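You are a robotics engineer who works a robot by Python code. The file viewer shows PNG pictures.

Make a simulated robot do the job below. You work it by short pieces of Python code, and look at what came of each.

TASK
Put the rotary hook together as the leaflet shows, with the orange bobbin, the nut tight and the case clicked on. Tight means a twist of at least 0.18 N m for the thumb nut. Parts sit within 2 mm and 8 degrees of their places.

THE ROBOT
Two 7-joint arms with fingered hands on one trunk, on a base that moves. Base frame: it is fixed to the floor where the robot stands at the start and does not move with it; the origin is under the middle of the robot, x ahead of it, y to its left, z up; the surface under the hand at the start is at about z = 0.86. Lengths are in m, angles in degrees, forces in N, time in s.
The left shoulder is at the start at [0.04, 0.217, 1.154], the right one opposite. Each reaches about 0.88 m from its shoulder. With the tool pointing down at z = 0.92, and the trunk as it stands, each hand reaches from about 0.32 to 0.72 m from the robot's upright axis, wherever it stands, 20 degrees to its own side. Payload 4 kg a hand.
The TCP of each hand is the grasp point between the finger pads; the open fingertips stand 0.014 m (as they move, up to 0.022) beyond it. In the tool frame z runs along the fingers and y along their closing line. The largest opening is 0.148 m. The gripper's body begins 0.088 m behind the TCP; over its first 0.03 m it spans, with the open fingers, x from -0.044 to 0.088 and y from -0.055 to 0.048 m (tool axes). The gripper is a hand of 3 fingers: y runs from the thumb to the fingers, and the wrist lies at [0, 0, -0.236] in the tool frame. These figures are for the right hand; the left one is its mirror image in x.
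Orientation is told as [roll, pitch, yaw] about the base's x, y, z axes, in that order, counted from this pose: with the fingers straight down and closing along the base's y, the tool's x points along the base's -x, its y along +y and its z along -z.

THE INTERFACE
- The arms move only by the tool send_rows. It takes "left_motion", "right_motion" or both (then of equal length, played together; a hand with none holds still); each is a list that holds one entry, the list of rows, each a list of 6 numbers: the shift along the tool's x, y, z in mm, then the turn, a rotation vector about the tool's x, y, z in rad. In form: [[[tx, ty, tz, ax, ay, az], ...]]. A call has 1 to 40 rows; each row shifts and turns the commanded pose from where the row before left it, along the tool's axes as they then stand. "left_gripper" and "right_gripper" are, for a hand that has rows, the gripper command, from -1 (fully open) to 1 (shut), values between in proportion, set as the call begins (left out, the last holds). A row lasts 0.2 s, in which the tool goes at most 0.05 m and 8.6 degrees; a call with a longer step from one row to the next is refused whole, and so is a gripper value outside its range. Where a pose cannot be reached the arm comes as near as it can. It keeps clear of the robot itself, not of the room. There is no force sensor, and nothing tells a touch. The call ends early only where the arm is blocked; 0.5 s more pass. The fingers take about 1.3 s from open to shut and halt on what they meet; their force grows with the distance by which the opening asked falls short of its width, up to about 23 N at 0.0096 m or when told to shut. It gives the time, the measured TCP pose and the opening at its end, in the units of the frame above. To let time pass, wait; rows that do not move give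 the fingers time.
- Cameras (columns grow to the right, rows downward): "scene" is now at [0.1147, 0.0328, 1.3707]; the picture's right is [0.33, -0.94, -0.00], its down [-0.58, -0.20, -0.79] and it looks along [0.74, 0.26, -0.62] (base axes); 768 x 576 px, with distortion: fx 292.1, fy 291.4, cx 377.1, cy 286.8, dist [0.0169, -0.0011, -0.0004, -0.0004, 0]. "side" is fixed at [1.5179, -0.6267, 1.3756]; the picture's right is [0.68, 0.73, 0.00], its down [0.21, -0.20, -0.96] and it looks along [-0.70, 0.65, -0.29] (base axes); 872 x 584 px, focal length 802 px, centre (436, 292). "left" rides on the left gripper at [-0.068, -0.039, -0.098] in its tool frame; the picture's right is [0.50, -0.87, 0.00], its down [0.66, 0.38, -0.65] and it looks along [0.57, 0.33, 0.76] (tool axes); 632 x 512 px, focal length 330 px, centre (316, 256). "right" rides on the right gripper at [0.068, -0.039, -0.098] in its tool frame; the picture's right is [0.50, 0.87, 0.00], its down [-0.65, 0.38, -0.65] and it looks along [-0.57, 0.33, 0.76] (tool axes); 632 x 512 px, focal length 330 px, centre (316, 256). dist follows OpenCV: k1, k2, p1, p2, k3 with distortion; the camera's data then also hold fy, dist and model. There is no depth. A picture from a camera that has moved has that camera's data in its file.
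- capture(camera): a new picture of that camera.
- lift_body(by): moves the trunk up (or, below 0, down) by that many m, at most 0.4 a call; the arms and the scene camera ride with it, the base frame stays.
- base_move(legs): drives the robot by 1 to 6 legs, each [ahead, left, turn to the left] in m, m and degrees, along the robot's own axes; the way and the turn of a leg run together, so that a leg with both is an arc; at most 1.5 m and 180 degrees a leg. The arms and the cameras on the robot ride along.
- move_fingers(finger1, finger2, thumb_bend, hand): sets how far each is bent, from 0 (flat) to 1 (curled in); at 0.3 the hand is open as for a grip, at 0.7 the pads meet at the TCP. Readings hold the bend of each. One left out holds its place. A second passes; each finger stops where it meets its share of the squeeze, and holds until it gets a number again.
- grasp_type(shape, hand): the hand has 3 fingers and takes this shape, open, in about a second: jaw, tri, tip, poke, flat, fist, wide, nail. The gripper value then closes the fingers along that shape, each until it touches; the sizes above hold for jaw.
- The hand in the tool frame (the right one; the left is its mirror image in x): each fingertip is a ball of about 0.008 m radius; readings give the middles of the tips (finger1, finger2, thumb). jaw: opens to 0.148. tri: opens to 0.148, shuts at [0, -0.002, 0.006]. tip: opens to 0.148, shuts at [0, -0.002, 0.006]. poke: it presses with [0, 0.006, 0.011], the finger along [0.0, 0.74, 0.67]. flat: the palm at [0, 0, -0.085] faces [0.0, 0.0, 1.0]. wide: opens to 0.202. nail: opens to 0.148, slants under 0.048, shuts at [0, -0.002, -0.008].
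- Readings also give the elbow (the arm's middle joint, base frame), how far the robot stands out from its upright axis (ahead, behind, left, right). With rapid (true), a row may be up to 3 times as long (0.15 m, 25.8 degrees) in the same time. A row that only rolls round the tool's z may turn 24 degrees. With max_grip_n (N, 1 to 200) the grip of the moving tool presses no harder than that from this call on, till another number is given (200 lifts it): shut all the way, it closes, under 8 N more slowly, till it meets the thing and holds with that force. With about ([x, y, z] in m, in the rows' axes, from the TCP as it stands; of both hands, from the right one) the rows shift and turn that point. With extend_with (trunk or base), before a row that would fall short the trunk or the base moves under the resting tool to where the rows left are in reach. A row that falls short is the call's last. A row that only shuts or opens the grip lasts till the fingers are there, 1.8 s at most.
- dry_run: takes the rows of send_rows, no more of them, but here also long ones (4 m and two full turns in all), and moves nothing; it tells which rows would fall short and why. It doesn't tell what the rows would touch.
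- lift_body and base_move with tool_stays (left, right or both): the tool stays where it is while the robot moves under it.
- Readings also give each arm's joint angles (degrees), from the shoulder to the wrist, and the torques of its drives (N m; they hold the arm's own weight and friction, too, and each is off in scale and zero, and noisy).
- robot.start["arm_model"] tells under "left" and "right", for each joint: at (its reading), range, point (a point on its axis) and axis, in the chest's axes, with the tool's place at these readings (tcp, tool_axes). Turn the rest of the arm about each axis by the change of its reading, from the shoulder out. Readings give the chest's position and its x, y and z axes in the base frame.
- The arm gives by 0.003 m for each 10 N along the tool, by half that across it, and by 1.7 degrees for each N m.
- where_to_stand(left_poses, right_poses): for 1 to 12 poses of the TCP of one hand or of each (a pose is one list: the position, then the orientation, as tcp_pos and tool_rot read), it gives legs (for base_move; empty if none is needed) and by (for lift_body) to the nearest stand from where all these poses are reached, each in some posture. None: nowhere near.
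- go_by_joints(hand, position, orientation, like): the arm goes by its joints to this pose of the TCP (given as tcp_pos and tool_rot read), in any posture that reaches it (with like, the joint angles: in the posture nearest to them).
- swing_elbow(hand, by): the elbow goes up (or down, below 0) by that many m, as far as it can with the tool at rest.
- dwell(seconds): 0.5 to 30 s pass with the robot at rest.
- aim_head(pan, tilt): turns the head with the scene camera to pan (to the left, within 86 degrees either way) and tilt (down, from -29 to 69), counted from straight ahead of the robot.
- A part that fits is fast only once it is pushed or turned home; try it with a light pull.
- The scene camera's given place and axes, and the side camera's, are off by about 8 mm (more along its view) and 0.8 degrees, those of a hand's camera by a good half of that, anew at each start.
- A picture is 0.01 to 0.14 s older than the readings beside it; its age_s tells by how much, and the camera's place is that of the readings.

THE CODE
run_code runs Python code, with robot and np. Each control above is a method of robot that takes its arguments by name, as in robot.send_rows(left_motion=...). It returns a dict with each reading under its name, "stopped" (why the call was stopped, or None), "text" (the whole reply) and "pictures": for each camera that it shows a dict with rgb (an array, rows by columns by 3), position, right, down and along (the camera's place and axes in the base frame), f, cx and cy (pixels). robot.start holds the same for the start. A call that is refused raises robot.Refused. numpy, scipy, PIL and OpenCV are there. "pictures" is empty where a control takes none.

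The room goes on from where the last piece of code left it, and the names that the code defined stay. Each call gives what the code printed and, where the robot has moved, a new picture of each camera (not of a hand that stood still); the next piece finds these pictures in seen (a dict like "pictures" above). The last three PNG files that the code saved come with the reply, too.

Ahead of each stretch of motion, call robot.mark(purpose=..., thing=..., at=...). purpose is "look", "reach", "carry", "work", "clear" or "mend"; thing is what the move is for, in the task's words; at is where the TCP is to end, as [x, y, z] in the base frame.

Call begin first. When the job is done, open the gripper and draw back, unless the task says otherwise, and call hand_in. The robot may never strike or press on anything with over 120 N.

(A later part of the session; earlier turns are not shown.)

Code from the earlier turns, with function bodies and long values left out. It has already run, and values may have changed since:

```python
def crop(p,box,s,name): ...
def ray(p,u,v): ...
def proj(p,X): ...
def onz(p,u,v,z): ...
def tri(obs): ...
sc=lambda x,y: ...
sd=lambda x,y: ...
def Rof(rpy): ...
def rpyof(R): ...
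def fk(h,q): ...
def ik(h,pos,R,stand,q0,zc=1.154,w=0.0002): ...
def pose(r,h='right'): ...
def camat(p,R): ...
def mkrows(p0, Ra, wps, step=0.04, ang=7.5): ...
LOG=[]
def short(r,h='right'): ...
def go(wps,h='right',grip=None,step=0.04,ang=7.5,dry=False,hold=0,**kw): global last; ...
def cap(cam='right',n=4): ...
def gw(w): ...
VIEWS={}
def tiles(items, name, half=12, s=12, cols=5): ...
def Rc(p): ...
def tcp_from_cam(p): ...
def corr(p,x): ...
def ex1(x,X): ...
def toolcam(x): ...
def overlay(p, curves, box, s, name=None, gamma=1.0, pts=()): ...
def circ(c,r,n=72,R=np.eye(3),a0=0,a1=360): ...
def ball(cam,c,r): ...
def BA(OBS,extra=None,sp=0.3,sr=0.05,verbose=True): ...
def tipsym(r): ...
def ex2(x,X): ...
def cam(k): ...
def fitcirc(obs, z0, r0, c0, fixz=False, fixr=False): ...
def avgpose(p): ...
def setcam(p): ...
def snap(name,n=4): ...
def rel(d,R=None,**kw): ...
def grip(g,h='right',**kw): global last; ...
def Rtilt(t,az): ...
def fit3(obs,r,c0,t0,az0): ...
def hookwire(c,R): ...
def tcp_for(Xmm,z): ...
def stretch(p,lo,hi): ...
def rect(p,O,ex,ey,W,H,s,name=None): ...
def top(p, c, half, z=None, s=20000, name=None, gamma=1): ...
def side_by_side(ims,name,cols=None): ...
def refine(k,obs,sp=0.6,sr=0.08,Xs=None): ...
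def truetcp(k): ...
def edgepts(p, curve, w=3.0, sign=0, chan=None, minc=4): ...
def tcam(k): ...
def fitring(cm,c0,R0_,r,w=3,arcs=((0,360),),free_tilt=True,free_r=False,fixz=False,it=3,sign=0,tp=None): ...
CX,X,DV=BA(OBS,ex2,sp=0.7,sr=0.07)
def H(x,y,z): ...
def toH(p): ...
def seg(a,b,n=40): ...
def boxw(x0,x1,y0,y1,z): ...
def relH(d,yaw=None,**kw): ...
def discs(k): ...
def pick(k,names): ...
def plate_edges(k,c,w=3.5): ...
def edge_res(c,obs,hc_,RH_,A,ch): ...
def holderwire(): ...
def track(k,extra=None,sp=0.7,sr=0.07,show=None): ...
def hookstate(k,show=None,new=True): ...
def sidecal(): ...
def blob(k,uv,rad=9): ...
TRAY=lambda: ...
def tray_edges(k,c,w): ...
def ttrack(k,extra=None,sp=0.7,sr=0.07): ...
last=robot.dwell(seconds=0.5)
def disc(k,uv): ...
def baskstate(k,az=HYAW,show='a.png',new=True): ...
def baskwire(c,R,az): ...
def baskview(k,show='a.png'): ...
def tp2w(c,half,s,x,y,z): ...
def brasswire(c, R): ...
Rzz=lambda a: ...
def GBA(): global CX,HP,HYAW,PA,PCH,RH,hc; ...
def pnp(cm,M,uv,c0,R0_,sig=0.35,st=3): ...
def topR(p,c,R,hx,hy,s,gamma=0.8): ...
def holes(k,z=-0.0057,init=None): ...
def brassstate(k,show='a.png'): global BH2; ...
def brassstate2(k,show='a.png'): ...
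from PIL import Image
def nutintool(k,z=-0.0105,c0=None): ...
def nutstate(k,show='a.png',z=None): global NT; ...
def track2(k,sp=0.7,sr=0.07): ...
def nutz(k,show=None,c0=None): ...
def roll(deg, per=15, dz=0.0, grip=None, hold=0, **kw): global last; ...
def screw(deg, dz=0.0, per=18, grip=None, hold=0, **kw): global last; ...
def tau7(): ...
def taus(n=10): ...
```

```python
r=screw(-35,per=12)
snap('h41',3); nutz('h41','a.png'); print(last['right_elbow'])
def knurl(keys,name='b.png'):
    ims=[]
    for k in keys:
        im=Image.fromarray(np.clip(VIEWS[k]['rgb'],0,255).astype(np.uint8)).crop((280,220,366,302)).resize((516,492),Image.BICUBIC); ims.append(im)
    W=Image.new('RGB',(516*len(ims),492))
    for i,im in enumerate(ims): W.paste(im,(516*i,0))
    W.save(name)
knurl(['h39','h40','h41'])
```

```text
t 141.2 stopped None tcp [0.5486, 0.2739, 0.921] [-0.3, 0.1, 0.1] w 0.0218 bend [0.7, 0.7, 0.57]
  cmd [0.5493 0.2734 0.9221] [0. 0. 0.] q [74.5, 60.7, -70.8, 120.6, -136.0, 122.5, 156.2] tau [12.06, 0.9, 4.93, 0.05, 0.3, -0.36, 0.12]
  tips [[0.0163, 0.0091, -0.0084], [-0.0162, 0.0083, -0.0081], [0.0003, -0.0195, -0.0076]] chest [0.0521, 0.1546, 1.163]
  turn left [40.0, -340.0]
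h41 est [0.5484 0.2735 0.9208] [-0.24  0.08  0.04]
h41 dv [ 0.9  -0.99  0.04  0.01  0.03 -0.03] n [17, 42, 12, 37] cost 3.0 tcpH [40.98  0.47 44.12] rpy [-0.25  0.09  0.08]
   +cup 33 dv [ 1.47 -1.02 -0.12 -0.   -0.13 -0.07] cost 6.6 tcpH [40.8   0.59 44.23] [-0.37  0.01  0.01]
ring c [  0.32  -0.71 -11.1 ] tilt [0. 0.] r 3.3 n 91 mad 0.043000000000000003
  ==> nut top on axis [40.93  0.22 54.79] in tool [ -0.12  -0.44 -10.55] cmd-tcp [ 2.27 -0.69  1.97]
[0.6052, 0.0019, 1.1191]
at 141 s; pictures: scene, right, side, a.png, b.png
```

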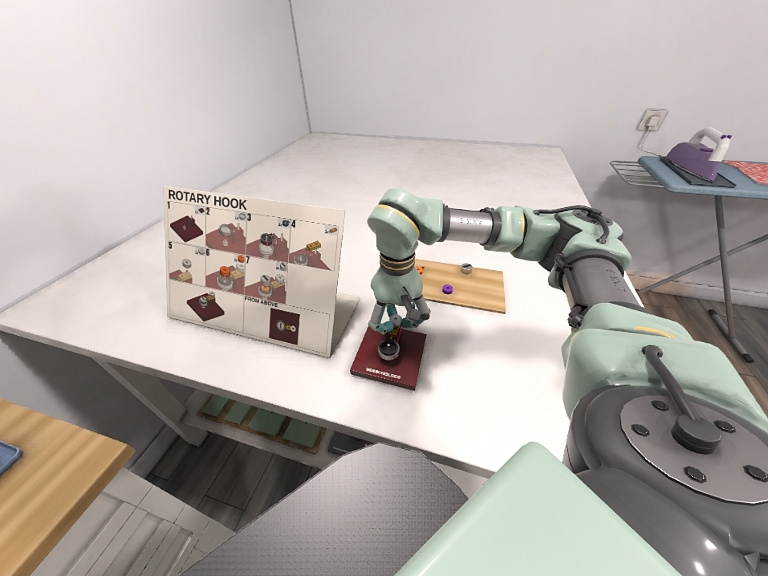

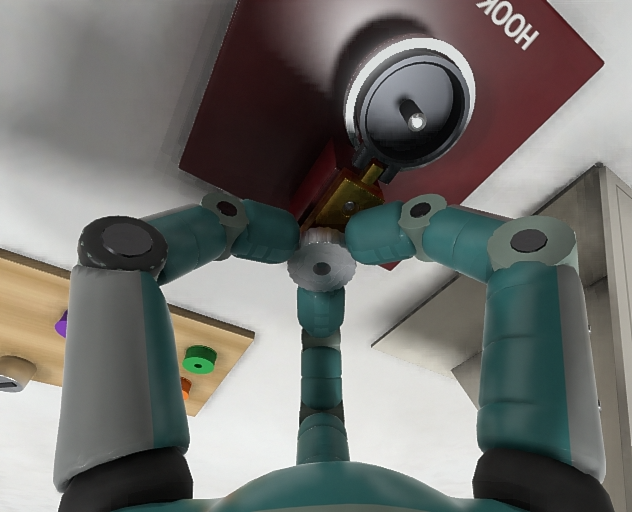

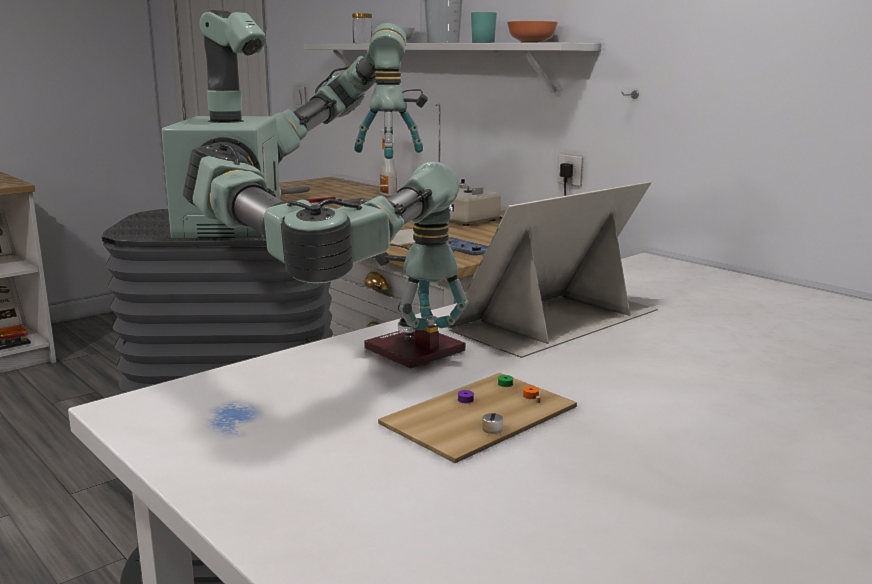

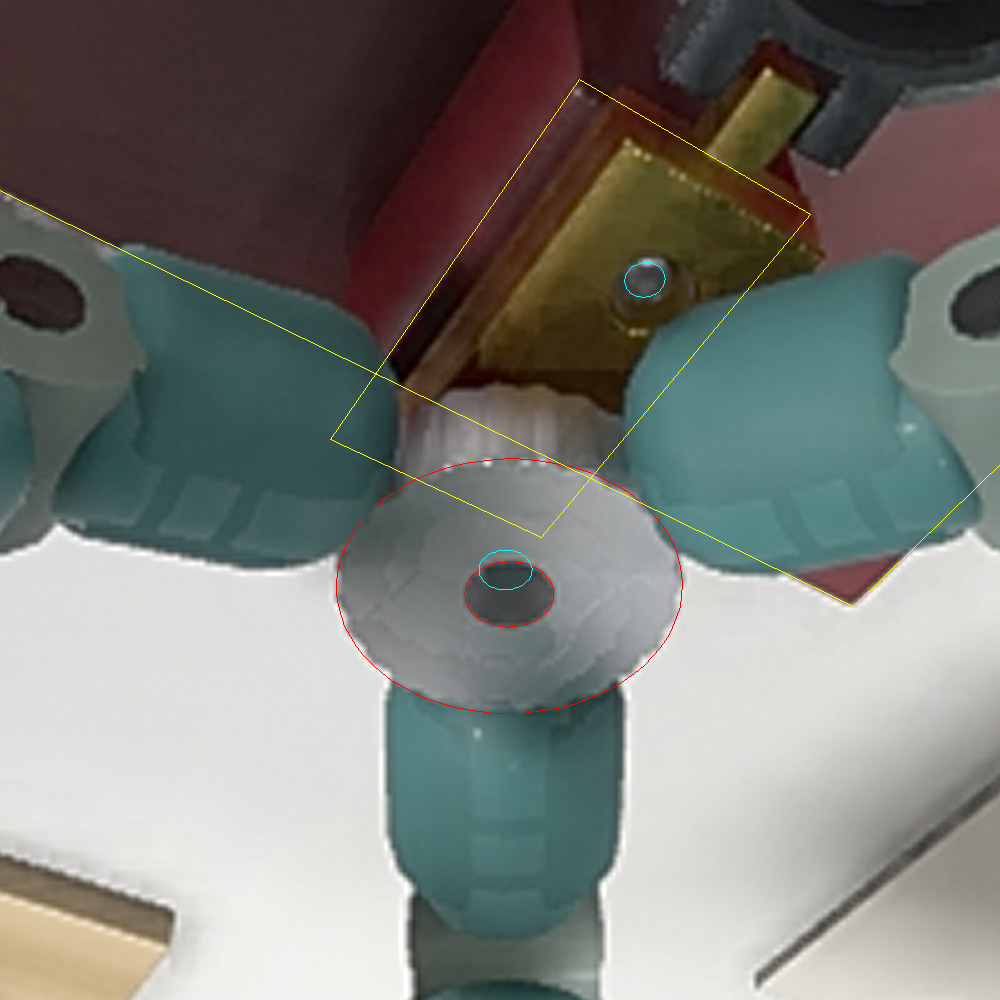

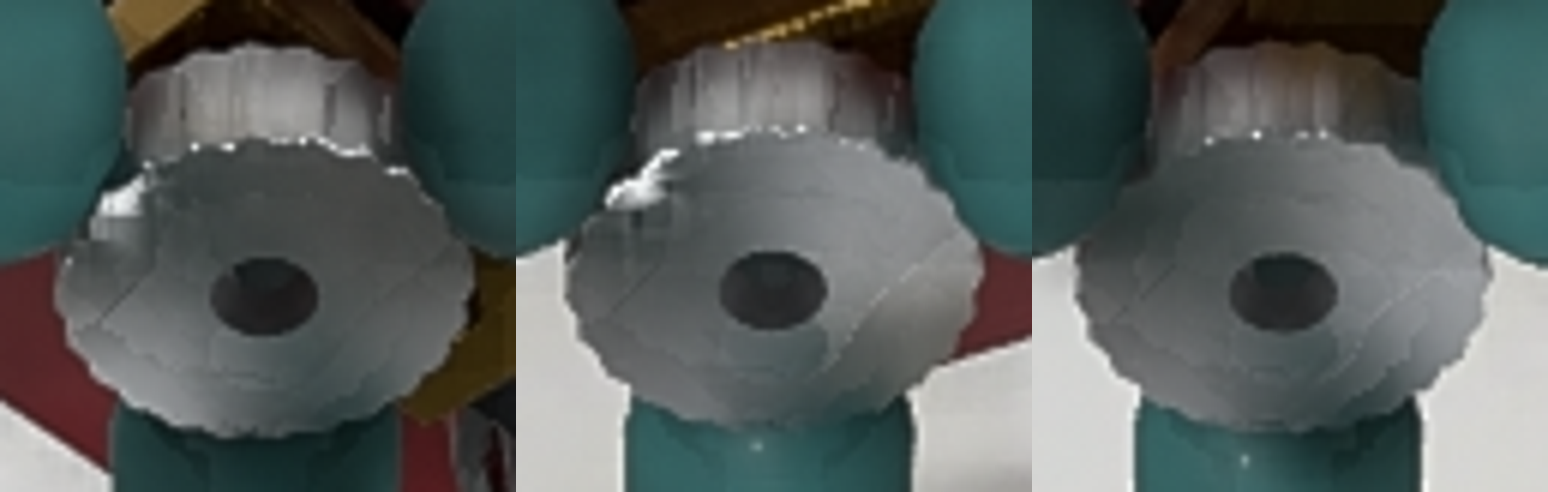

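```python
r=grip(gw(0.031))
r=screw(325,per=23.5)
snap('h42',3); nutz('h42')
r=grip(gw(0.018),max_grip_n=8)
snap('h43',3)
r=screw(-115,per=20)
snap('h44',3); nutz('h44','a.png')
knurl(['h42','h43','h44'])
```

```text
t 142.7 stopped None tcp [0.5453, 0.2753, 0.9206] [-0.3, 0.1, 0.1] w 0.0292 bend [0.67, 0.67, 0.55]
  cmd [0.5493 0.2734 0.9221] [0. 0. 0.] q [74.7, 60.7, -70.8, 120.5, -136.0, 122.6, 156.1] tau [10.82, 2.17, 3.88, 0.51, 0.2, -0.14, 0.18]
  tips [[0.0195, 0.0119, -0.0081], [-0.0206, 0.0115, -0.0081], [0.0, -0.0239, -0.0081]] chest [0.0515, 0.1548, 1.163]
t 146.1 stopped None tcp [0.5478, 0.2727, 0.9221] [-0.2, 0.1, -34.7] w 0.0292 bend [0.67, 0.67, 0.55]
  cmd [0.5493 0.2734 0.9221] [  0.   0. -35.] q [108.4, 60.0, -115.5, 120.7, -114.5, 92.4, -154.1] tau [11.61, -4.88, 3.56, -0.96, 0.18, -0.04, 0.14]
  tips [[0.0195, 0.0119, -0.0081], [-0.0206, 0.0115, -0.0081], [0.0, -0.0239, -0.0081]] chest [0.0527, 0.1543, 1.1642]
  turn left [360.0, -20.0]
h42 est [0.5473 0.2726 0.9215] [ -0.17   0.02 -34.72]
h42 dv [ 0.5  -1.09  0.66  0.03  0.02 -0.01] n [41, 5, 40] cost 6.5 tcpH [40.71 -0.37 44.35] rpy [ -0.17   0.05 -34.69]
   +cup 33 dv [ 0.53 -1.33  0.44 -0.03  0.01 -0.02] cost 8.8 tcpH [40.48 -0.34 44.45] [ -0.16  -0.01 -34.7 ]
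ring c [  0.34   0.17 -11.1 ] tilt [ 0. -0.] r 3.28 n 91 mad 0.05
  ==> nut top on axis [41.07 -0.01 54.74] in tool [ -0.3    0.58 -10.29] cmd-tcp [2.59 0.25 1.75]
t 147.2 stopped None tcp [0.5474, 0.2726, 0.9198] [-0.2, 0.0, -34.7] w 0.0227 bend [0.7, 0.7, 0.58]
  cmd [0.5493 0.2734 0.9221] [  0.   0. -35.] q [108.3, 60.0, -115.5, 120.7, -114.5, 92.4, -154.0] tau [12.07, -4.29, 4.37, -0.68, 0.22, -0.15, 0.12]
  tips [[0.0165, 0.0088, -0.0087], [-0.0161, 0.0103, -0.0087], [-0.0005, -0.0181, -0.0078]] chest [0.0529, 0.1544, 1.1642]
h43 est [0.5477 0.2728 0.9193] [ -0.22  -0.03 -34.77]
t 149.5 stopped None tcp [0.5473, 0.2729, 0.9203] [0.0, -0.3, -149.9] w 0.0222 bend [0.7, 0.7, 0.57]
  cmd [0.5493 0.2734 0.9221] [   0.    0. -150.] q [98.5, 61.6, -102.4, 120.5, -120.0, 100.9, -42.6] tau [12.58, -3.41, 5.18, -0.44, 0.18, -0.16, 0.1]
  tips [[0.0165, 0.0088, -0.0087], [-0.0158, 0.0083, -0.0081], [0.0001, -0.0188, -0.0081]] chest [0.053, 0.1543, 1.1639]
  turn left [250.0, -130.0]
h44 est [0.547  0.2735 0.9199] [   0.04   -0.31 -149.91]
h44 dv [-0.1  -0.02 -0.02 -0.   -0.   -0.  ] n [22, 41] cost 0.4 tcpH [40.65  0.05 43.98] rpy [   0.03   -0.31 -149.91]
ring c [  0.58  -0.09 -11.1 ] tilt [-0. -0.] r 3.23 n 84 mad 0.10500000000000001
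  ==> nut top on axis [40.94  0.06 54.61] in tool [  0.21   0.14 -10.62] cmd-tcp [ 2.43 -0.14  2.22]
at 150 s; pictures: scene, right, side, a.png, b.png
```

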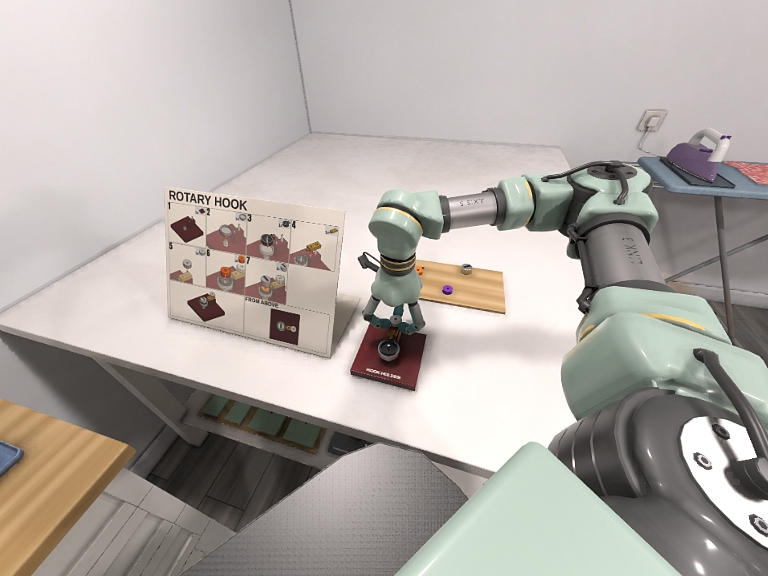

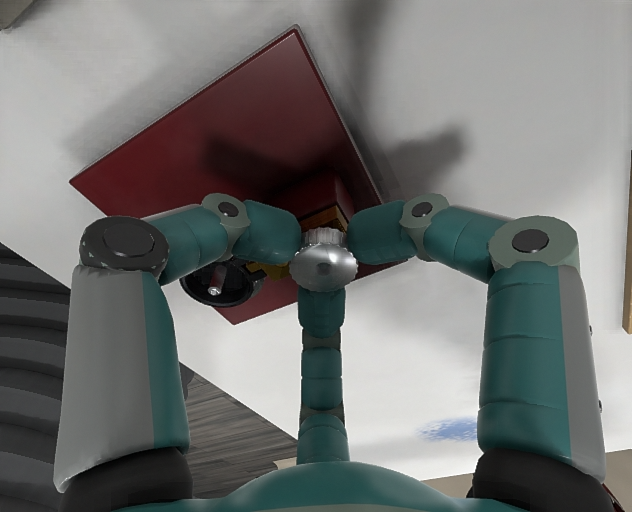

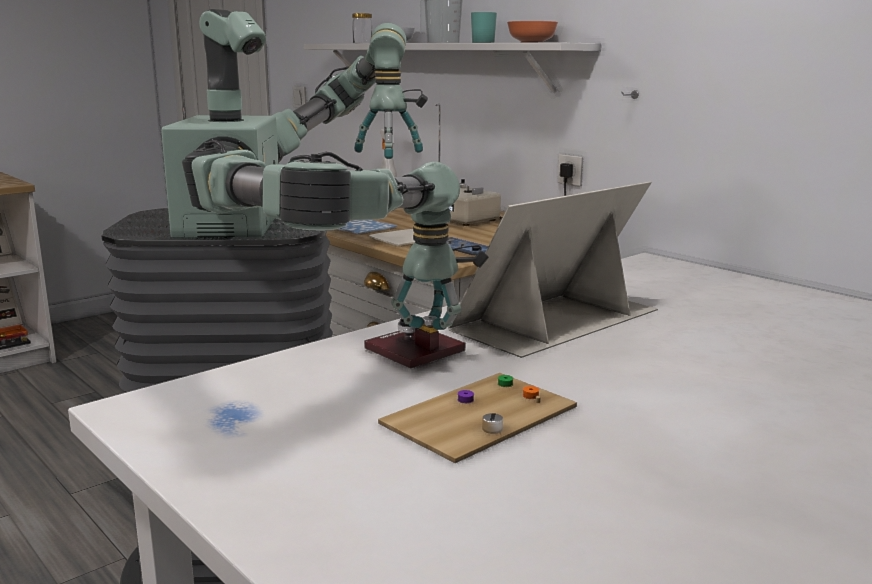

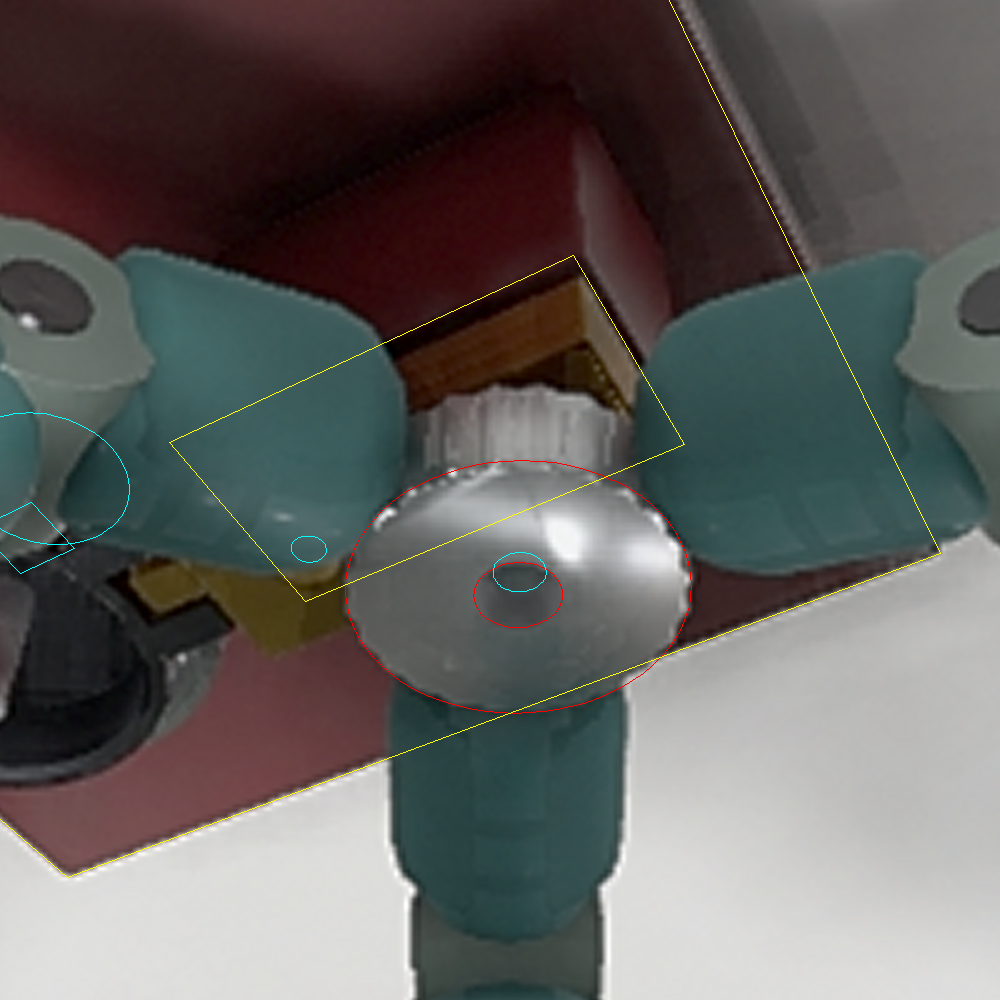

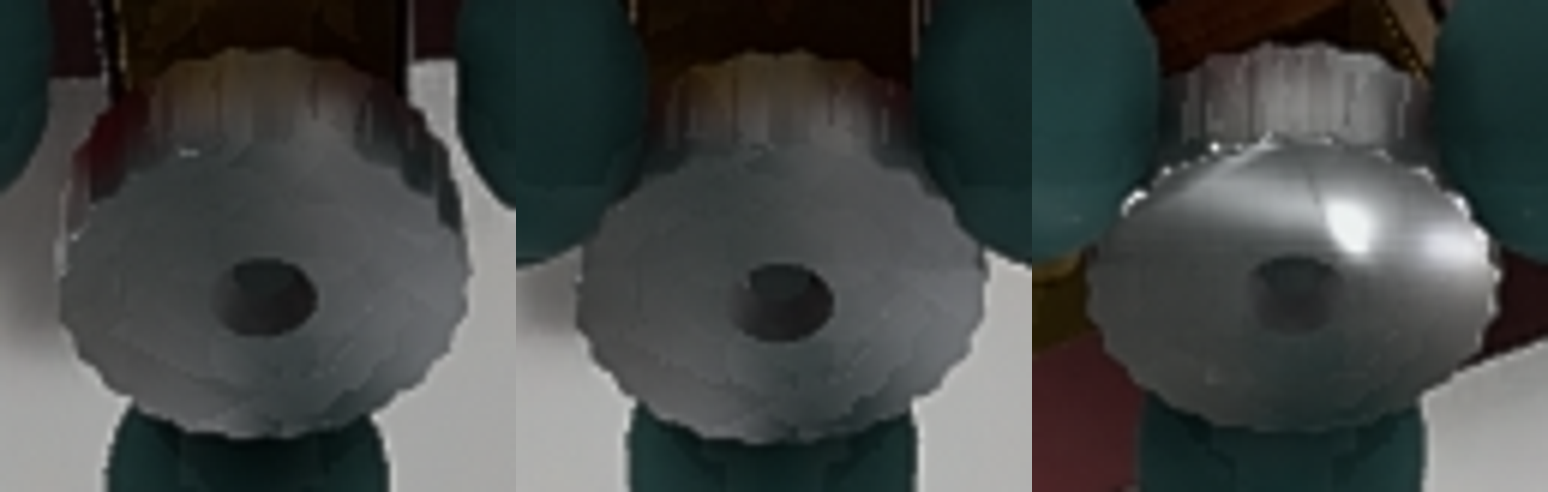

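```python
keys=['h44']
for i in range(2):
    r=screw(-60,per=20); k='h45_%d'%i; snap(k,3); nutz(k,'a.png'); keys.append(k)
    if tau7()>0.27 or abs(DV[k][3:]).max()>0.3: break
knurl(keys)
```

```text
t 150.7 stopped None tcp [0.5481, 0.2737, 0.9203] [0.4, 0.0, 150.0] w 0.0212 bend [0.7, 0.7, 0.58]
  cmd [0.5493 0.2734 0.9221] [  0.   0. 150.] q [91.9, 61.8, -93.8, 120.4, -124.0, 106.7, 14.9] tau [12.53, -2.58, 4.69, -0.47, 0.09, -0.34, 0.09]
  tips [[0.0158, 0.0085, -0.0085], [-0.0158, 0.0083, -0.0081], [-0.0001, -0.0183, -0.0081]] chest [0.053, 0.1542, 1.1639]
  turn left [190.0, -190.0]
h45_0 est [0.5476 0.2743 0.9201] [  0.42   0.02 150.04]
h45_0 dv [ 0.33  0.26  0.15  0.01 -0.01  0.01] n [42, 47, 40] cost 4.4 tcpH [41.07  0.5  44.2 ] rpy [  0.42   0.02 150.02]
ring c [  0.95   0.12 -11.1 ] tilt [ 0. -0.] r 3.28 n 91 mad 0.045000000000000005
  ==> nut top on axis [41.07 -0.05 54.45] in tool [  0.27   0.55 -10.24] cmd-tcp [ 2.   -0.59  2.  ]
t 152.0 stopped None tcp [0.5476, 0.2745, 0.9203] [0.2, 0.2, 90.0] w 0.0219 bend [0.7, 0.7, 0.58]
  cmd [0.5493 0.2734 0.9221] [ 0.  0. 90.] q [86.9, 62.0, -86.8, 120.5, -127.1, 111.2, 72.6] tau [11.58, -1.29, 5.06, -0.31, 0.05, -0.25, 0.24]
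  tips [[0.0179, 0.0089, -0.0089], [-0.0158, 0.0083, -0.0081], [-0.0004, -0.0192, -0.0079]] chest [0.0525, 0.1551, 1.1618]
  turn left [130.0, -250.0]
h45_1 est [0.5473 0.2741 0.9203] [ 0.18  0.18 90.01]
h45_1 dv [ 0.22  0.09 -0.07 -0.01  0.01  0.01] n [18, 46] cost 0.6 tcpH [40.88  0.44 44.5 ] rpy [ 0.2   0.18 90.01]
   +cup 14 dv [ 0.11  0.03 -0.09 -0.01  0.02  0.02] cost 16.6 tcpH [40.98  0.44 44.48] [ 0.21  0.18 90.01]
ring c [  0.35  -0.92 -11.1 ] tilt [ 0. -0.] r 3.52 n 53 mad 0.29300000000000004
  ==> nut top on axis [41.75  0.44 55.19] in tool [  0.05  -0.73 -10.71] cmd-tcp [ 2.1  -0.54  1.72]
at 152 s; pictures: scene, right, side, a.png, b.png
```

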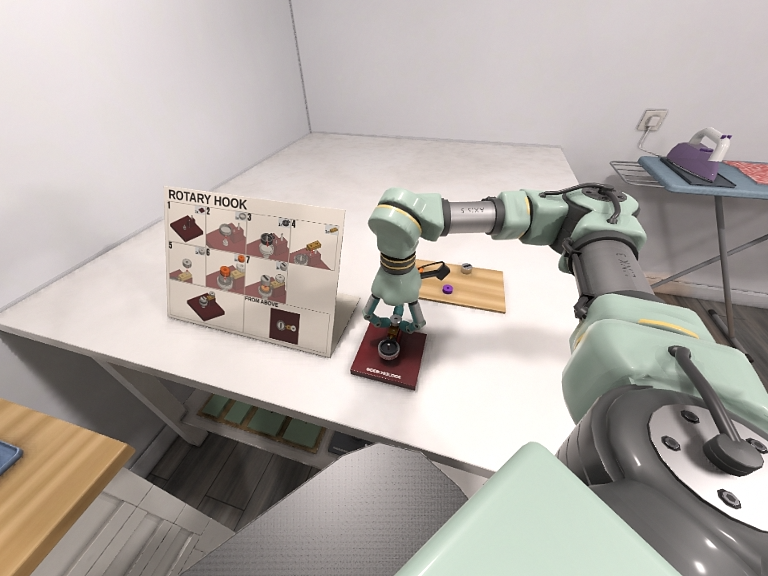

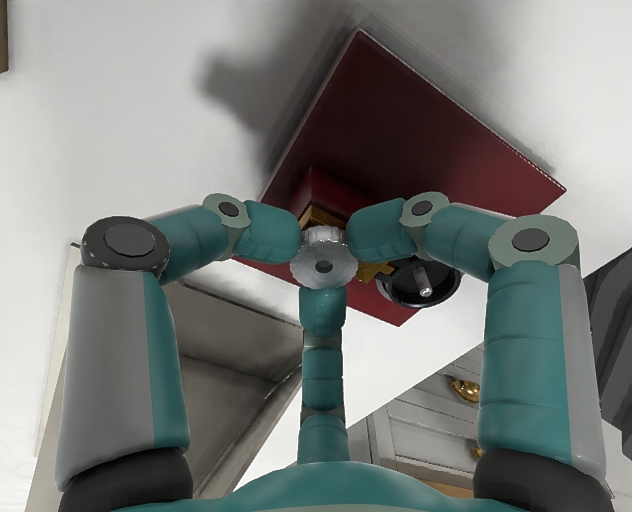

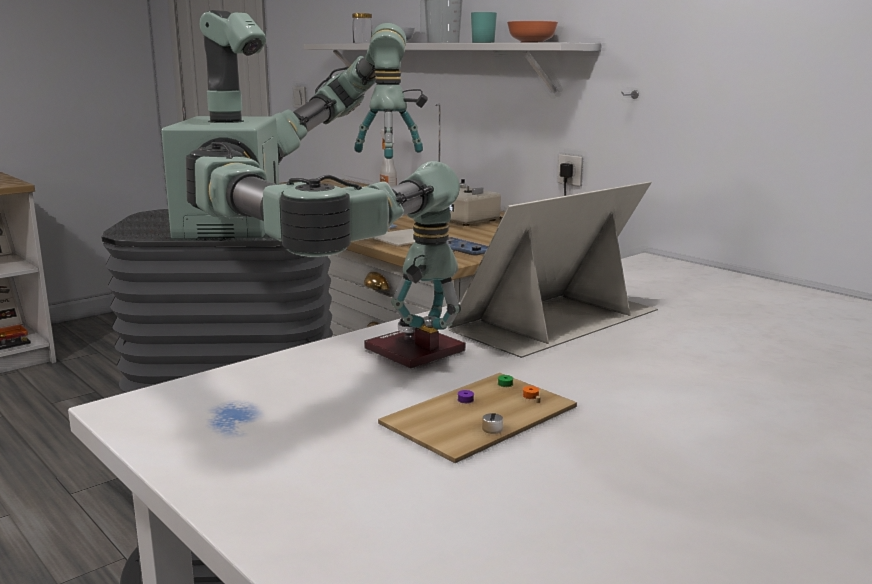

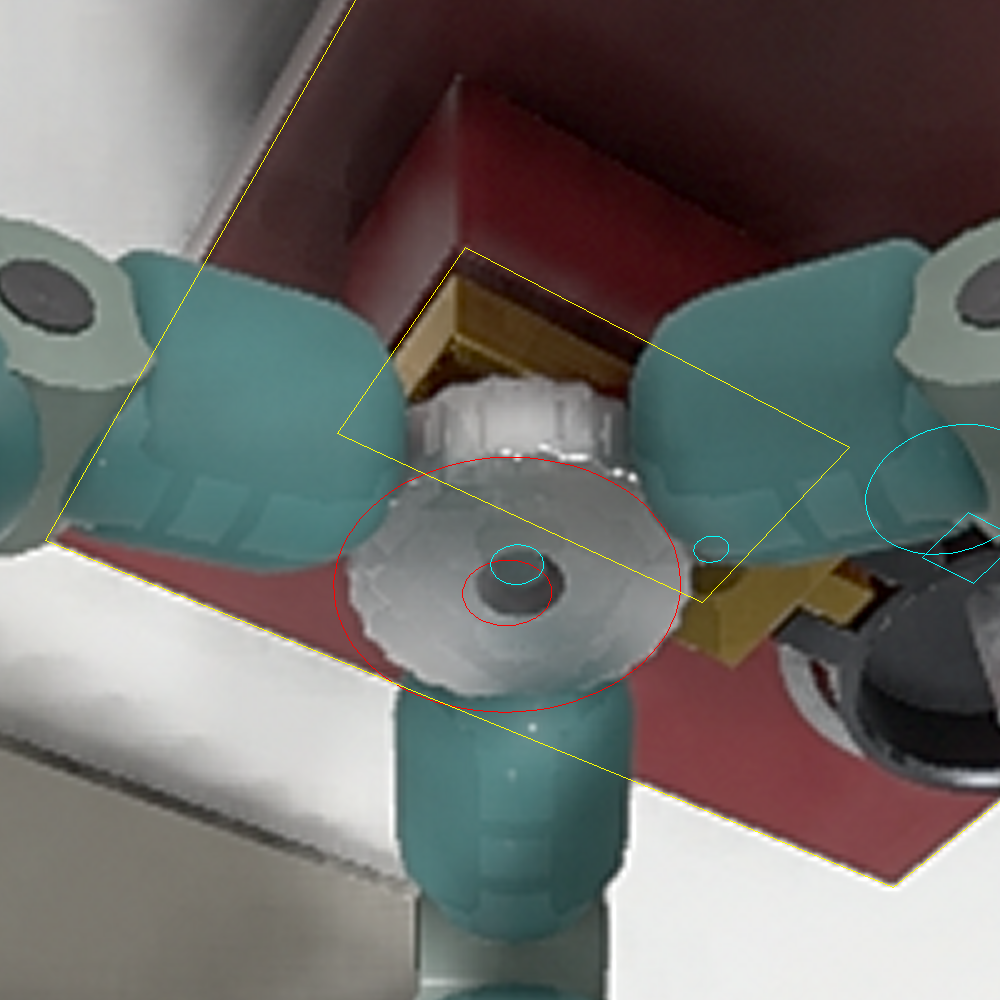

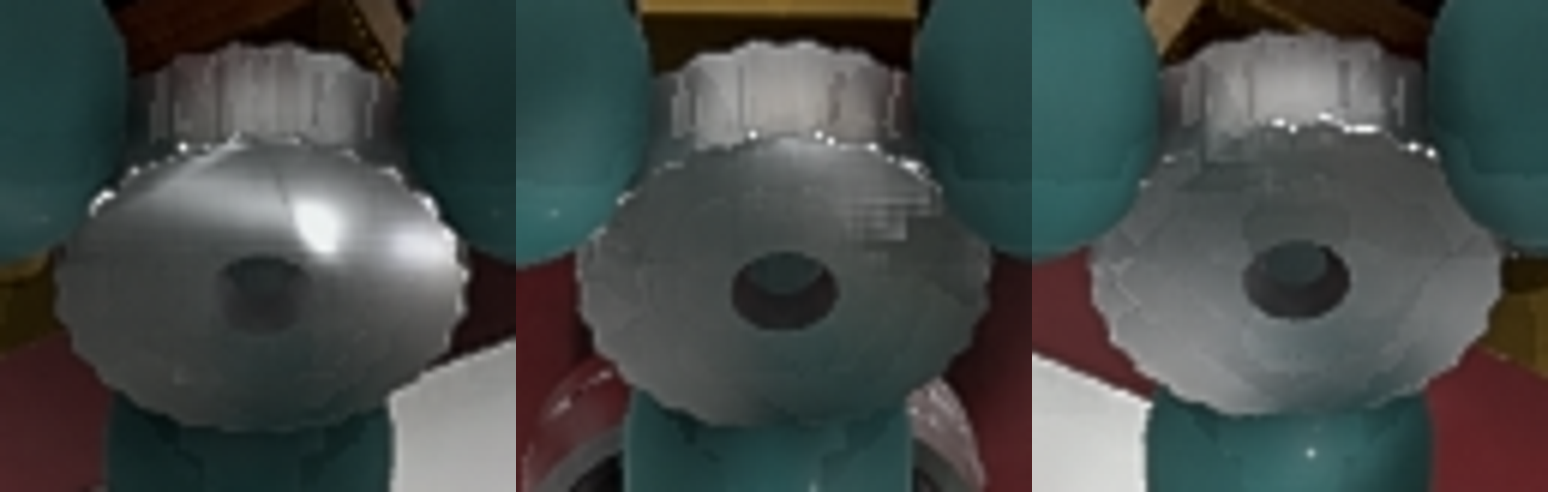

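```python
from scipy.ndimage import map_coordinates
def phase(k,c0=None,N=None):
    tc=tcam(k); c0=np.array([0.0008,-0.0003,-0.0111]) if c0 is None else c0
    import io,contextlib
    with contextlib.redirect_stdout(io.StringIO()):
        c,_,rr,pts=fitring(tc,c0,np.eye(3),0.0033,w=3,free_tilt=False,free_r=True,fixz=True)
    g=VIEWS[k]['rgb'].astype(float)
    # far rim (away from camera): tool azimuth around 150 deg
    an=np.radians(np.arange(70,231,1.0)); rs=np.arange(11.3,14.3,0.05)/1000; E=[]
    for a in an:
        P=c+np.outer(rs,[np.cos(a),np.sin(a),0]); uv=proj(tc,P)
        col=np.stack([map_coordinates(g[:,:,j],[uv[:,1]-0.5,uv[:,0]-0.5],order=3) for j in range(3)],1)
        d=np.linalg.norm(np.gradient(col,axis=0),axis=1); w=np.maximum(d-0.5*d.max(),0)
        E.append(((w*rs).sum()/w.sum()*1000,d.max()))
    E=np.array(E); from scipy.ndimage import gaussian_filter1d
    e=E[:,0]-gaussian_filter1d(E[:,0],9); wt=np.clip(E[:,1]/np.median(E[:,1]),0,1.5); e=np.clip(e,-.3,.3)*wt
    sp={n:(e*np.exp(-1j*n*an)).mean()*2 for n in range(14,40)}
    n=max(sp,key=lambda n:abs(sp[n])) if N is None else N
    return n,round(abs(sp[n]),3),round((-np.degrees(np.angle(sp[n]))/n)%(360/n),2),(c*1000).round(2),round(rr*1000,2)
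for k in ['t25','h28','h32','h33','h34','h35','h36','h37','h38','h39','h40','h41','h42','h43','h44','h45_0','h45_1']:
    print(k,phase(k,np.array([-0.0008,0.0003,-0.0111]) if k<'h38' or k=='t25' else None))
nutz('h45_1',c0=np.array([0.0014,-0.0003,-0.0111]))
```

```text
t25 (23, np.float64(0.178), np.float64(4.89), array([ -0.63,   0.23, -11.1 ]), np.float64(3.34))
h28 (24, np.float64(0.159), np.float64(11.62), array([ -0.79,  -0.29, -11.1 ]), np.float64(3.3))
h32 (23, np.float64(0.136), np.float64(4.11), array([ -1.09,   0.61, -11.1 ]), np.float64(3.36))
h33 (23, np.float64(0.167), np.float64(3.33), array([ -1.04,   0.47, -11.1 ]), np.float64(3.34))
h34 (23, np.float64(0.119), np.float64(1.99), array([ -0.99,   0.19, -11.1 ]), np.float64(3.34))
h35 (24, np.float64(0.143), np.float64(14.46), array([ -1.35,   1.03, -11.1 ]), np.float64(3.37))
h36 (23, np.float64(0.133), np.float64(0.34), array([ -1.29,   0.65, -11.1 ]), np.float64(3.37))
h37 (24, np.float64(0.212), np.float64(12.51), array([ -0.36,   0.94, -11.1 ]), np.float64(3.31))
h38 (24, np.float64(0.168), np.float64(11.88), array([ -0.04,   0.36, -11.1 ]), np.float64(3.34))
h39 (24, np.float64(0.197), np.float64(11.42), array([  0.43,   0.17, -11.1 ]), np.float64(3.3))
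h40 (23, np.float64(0.139), np.float64(4.04), array([  0.67,  -0.53, -11.1 ]), np.float64(3.3))
h41 (24, np.float64(0.145), np.float64(11.64), array([  0.32,  -0.71, -11.1 ]), np.float64(3.3))
h42 (24, np.float64(0.146), np.float64(6.81), array([  0.34,   0.17, -11.1 ]), np.float64(3.28))
h43 (24, np.float64(0.132), np.float64(6.05), array([ -0.02,   0.43, -11.1 ]), np.float64(3.3))
h44 (24, np.float64(0.174), np.float64(7.71), array([  0.58,  -0.09, -11.1 ]), np.float64(3.23))
h45_0 (24, np.float64(0.138), np.float64(6.98), array([  0.95,   0.12, -11.1 ]), np.float64(3.28))
h45_1 (16, np.float64(0.133), np.float64(13.16), array([  1.63,  -0.54, -11.1 ]), np.float64(3.26))
h45_1 dv [ 0.22  0.09 -0.07 -0.01  0.01  0.01] n [18, 46] cost 0.6 tcpH [40.88  0.44 44.5 ] rpy [ 0.2   0.18 90.01]
   +cup 14 dv [ 0.11  0.03 -0.09 -0.01  0.02  0.02] cost 16.6 tcpH [40.98  0.44 44.48] [ 0.21  0.18 90.01]
ring c [  1.63  -0.54 -11.1 ] tilt [ 0. -0.] r 3.26 n 91 mad 0.052000000000000005
  ==> nut top on axis [40.91 -0.11 54.24] in tool [ 0.58  0.12 -9.76] cmd-tcp [ 2.1  -0.54  1.72]
at 152 s; pictures: none, as the robot has not moved
```

```python
C0=np.array([0.0012,-0.0003,-0.0111])
print([ (k,phase(k,C0,24)[1:3]) for k in ['h44','h45_0','h45_1']])
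keys=['h45_1']
for i in range(2):
    r=screw(-37,dz=-0.4 if i==0 else 0,per=15); k='h46_%d'%i; snap(k,3); nutz(k,'a.png',c0=C0); keys.append(k); print(phase(k,C0,24))
    if tau7()>0.27 or abs(DV[k][3:]).max()>0.3: break
knurl(keys)
```

```text
[('h44', (np.float64(0.174), np.float64(7.72))), ('h45_0', (np.float64(0.138), np.float64(6.98))), ('h45_1', (np.float64(0.081), np.float64(4.33)))]
t 153.8 stopped None tcp [0.5477, 0.2746, 0.92] [-0.1, 0.2, 53.4] w 0.0218 bend [0.7, 0.71, 0.58]
  cmd [0.5493 0.2734 0.9217] [ 0.  0. 53.] q [82.2, 61.8, -80.8, 120.5, -130.2, 115.1, 107.1] tau [11.55, 0.7, 3.77, -0.15, 0.15, 0.07, 0.26]
  tips [[0.0163, 0.0077, -0.0091], [-0.0146, 0.0103, -0.0097], [0.0005, -0.0186, -0.0083]] chest [0.0524, 0.1551, 1.1618]
  turn left [90.0, -290.0]
h46_0 est [0.5476 0.2743 0.9204] [-0.03  0.18 53.42]
h46_0 dv [ 0.02 -0.21 -0.37  0.01  0.    0.01] n [47, 38, 13] cost 1.5 tcpH [41.27  0.35 44.56] rpy [-0.03  0.2  53.42]
   +cup 23 dv [ 0.12  0.03 -0.26  0.06 -0.01 -0.01] cost 5.6 tcpH [41.23  0.53 44.56] [-0.07  0.22 53.42]
ring c [  1.65  -0.66 -11.1 ] tilt [ 0. -0.] r 3.28 n 91 mad 0.045000000000000005
  ==> nut top on axis [40.89  0.01 54.39] in tool [ 0.66 -0.04 -9.83] cmd-tcp [ 1.84 -0.63  1.24]
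(24, np.float64(0.107), np.float64(3.77), array([  1.65,  -0.66, -11.1 ]), np.float64(3.28))
t 154.9 stopped None tcp [0.5471, 0.2741, 0.9199] [0.1, 0.3, 16.5] w 0.0219 bend [0.71, 0.7, 0.57]
  cmd [0.5493 0.2734 0.9217] [ 0.  0. 16.] q [77.2, 61.4, -74.2, 120.6, -133.5, 119.6, 141.5] tau [10.67, 0.65, 3.84, -0.34, 0.28, 0.12, 0.37]
  tips [[0.0161, 0.0081, -0.0088], [-0.0167, 0.0094, -0.0083], [0.0001, -0.0194, -0.0082]] chest [0.0524, 0.155, 1.1618]
  turn left [50.0, -330.0]
h46_1 est [0.5472 0.2745 0.9204] [ 0.08  0.26 16.5 ]
h46_1 dv [-0.6  -0.85 -0.76  0.03 -0.02 -0.01] n [38, 37, 20] cost 2.8 tcpH [40.6  -0.38 44.49] rpy [ 0.04  0.27 16.5 ]
   +cup 47 dv [ 0.25 -0.72 -0.79  0.03 -0.21 -0.11] cost 7.9 tcpH [40.35 -0.05 44.58] [-0.14  0.17 16.44]
ring c [  0.65  -0.57 -11.1 ] tilt [-0. -0.] r 3.27 n 91 mad 0.036
  ==> nut top on axis [40.78  0.25 54.25] in tool [-0.47  0.13 -9.67] cmd-tcp [ 2.72 -0.04  1.22]
(24, np.float64(0.135), np.float64(3.32), array([  0.65,  -0.57, -11.1 ]), np.float64(3.27))
at 155 s; pictures: scene, right, side, a.png, b.png
```

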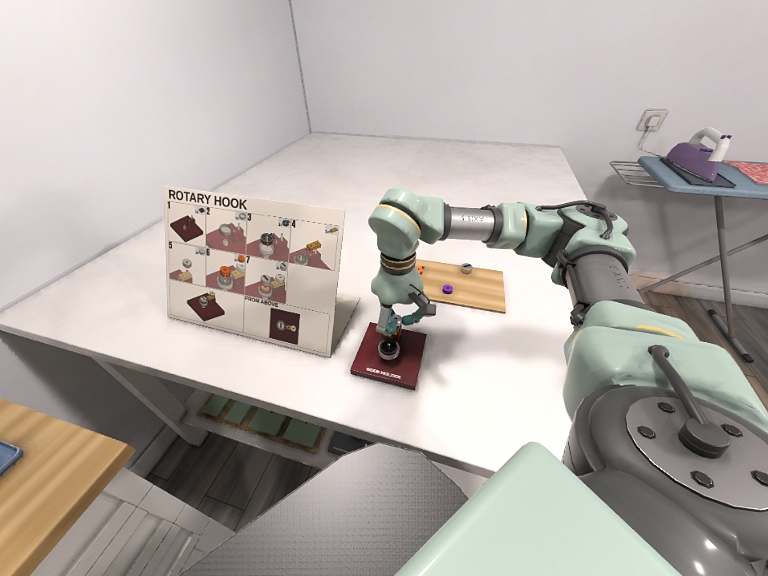

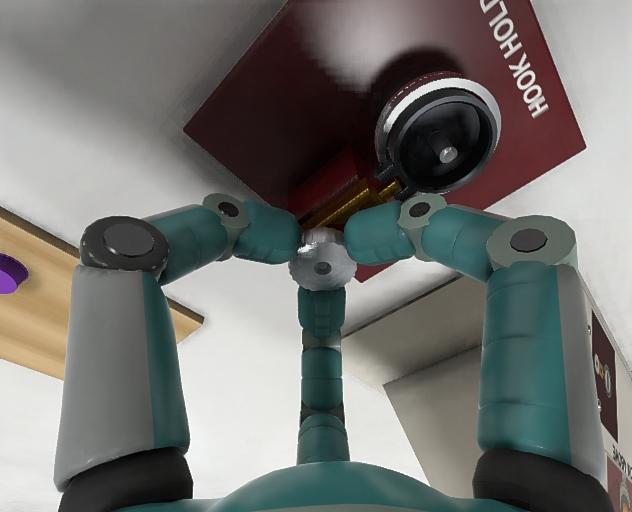

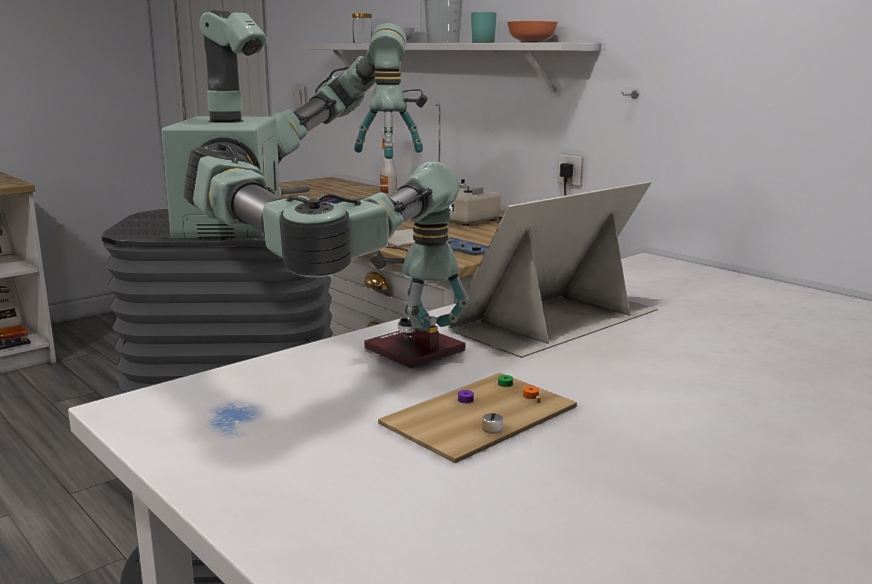

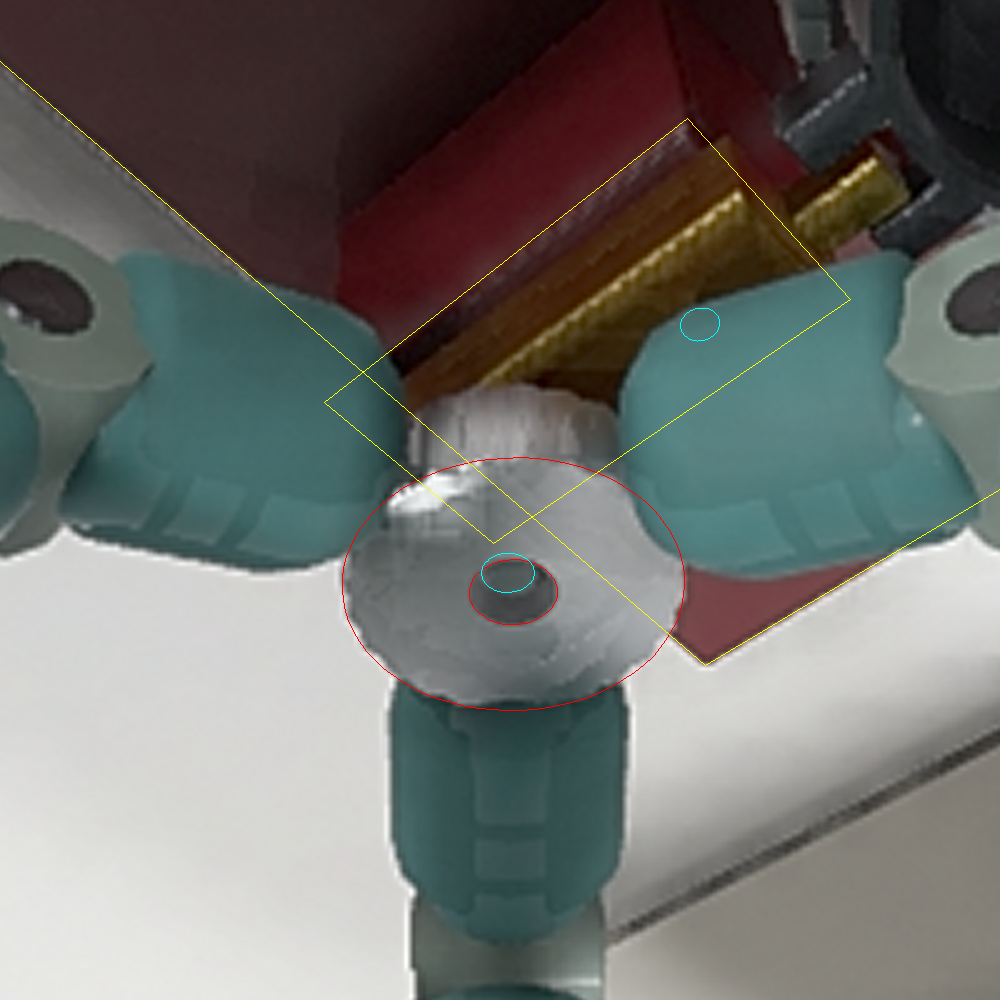

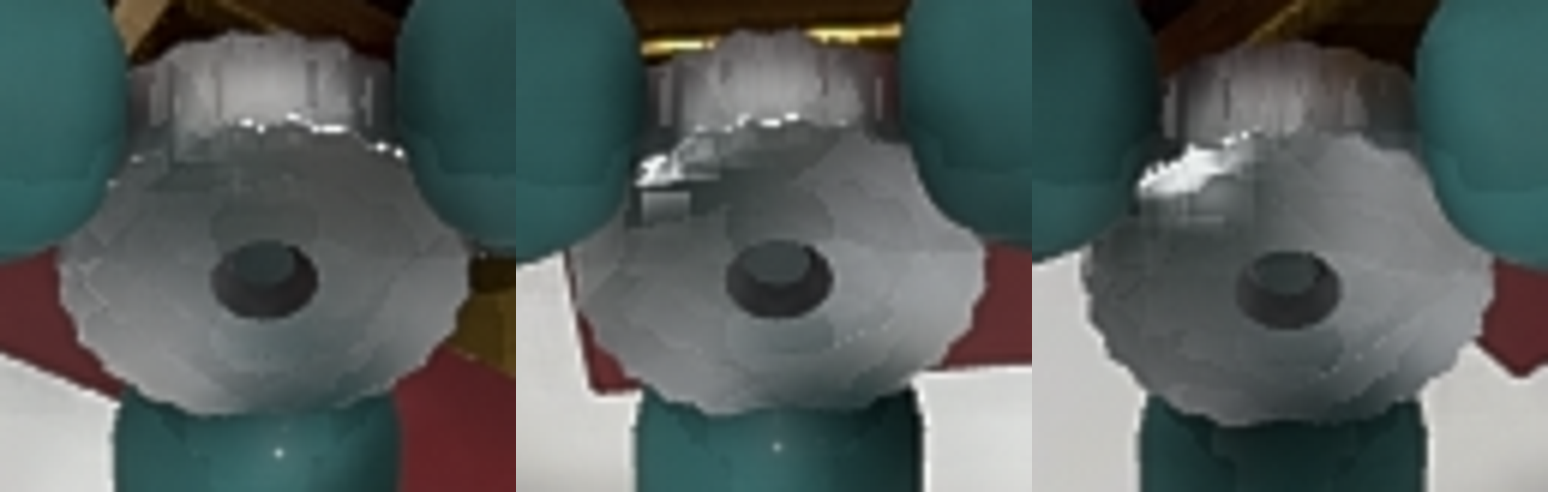

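```python
r=grip(gw(0.031))
r=screw(87,per=22)
r=relH([0,0,-3.0],step=0.003)
snap('h47',3); nutz('h47','a.png',c0=np.array([-0.0012,0.0008,-0.0111])); print(phase('h47',np.array([-0.0012,0.0008,-0.0111]),24))
```

```text
t 156.2 stopped None tcp [0.5466, 0.2738, 0.9185] [0.1, 0.3, 16.2] w 0.0301 bend [0.67, 0.67, 0.55]
  cmd [0.5493 0.2734 0.9217] [ 0.  0. 16.] q [77.1, 61.4, -74.2, 120.6, -133.5, 119.5, 141.7] tau [11.25, 1.31, 4.15, -0.04, 0.15, -0.08, 0.17]
  tips [[0.0195, 0.011, -0.008], [-0.0194, 0.011, -0.0077], [0.0002, -0.0223, -0.0072]] chest [0.0523, 0.155, 1.1618]
t 157.6 stopped None tcp [0.5463, 0.2727, 0.9206] [0.2, 0.0, 103.2] w 0.0303 bend [0.66, 0.66, 0.55]
  cmd [0.5493 0.2734 0.9217] [  0.   0. 103.] q [88.0, 62.2, -88.3, 120.6, -126.3, 109.8, 60.1] tau [11.49, -0.74, 3.93, 0.16, 0.16, -0.16, 0.14]
  tips [[0.0195, 0.011, -0.008], [-0.0203, 0.0119, -0.0079], [0.0002, -0.0223, -0.0072]] chest [0.0531, 0.1535, 1.1626]
  turn left [140.0, -240.0]
t 158.4 stopped None tcp [0.5459, 0.2735, 0.9176] [0.3, 0.0, 102.9] w 0.0303 bend [0.66, 0.66, 0.55]
  cmd [0.5493 0.2734 0.9187] [  0.   0. 103.] q [87.5, 62.2, -88.3, 120.6, -126.5, 109.5, 60.5] tau [10.76, -1.27, 3.91, -0.15, 0.09, -0.04, 0.18]
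  tips [[0.0195, 0.011, -0.008], [-0.0203, 0.0119, -0.0079], [0.0002, -0.0223, -0.0072]] chest [0.0531, 0.1535, 1.1626]
h47 est [0.5464 0.273  0.9173] [  0.31   0.03 102.9 ]
h47 dv [-0.75  0.05 -0.09 -0.01 -0.   -0.03] n [23, 39, 53] cost 5.5 tcpH [40.7  -0.05 41.44] rpy [  0.29   0.01 102.92]
ring c [ -1.42   0.78 -11.1 ] tilt [-0. -0.] r 3.38 n 91 mad 0.041
  ==> nut top on axis [40.97 -0.1  54.44] in tool [  0.13  -0.19 -13.  ] cmd-tcp [ 2.38 -0.05  1.36]
(24, np.float64(0.189), np.float64(13.5), array([ -1.42,   0.78, -11.1 ]), np.float64(3.38))
at 158 s; pictures: scene, right, side, a.png
```

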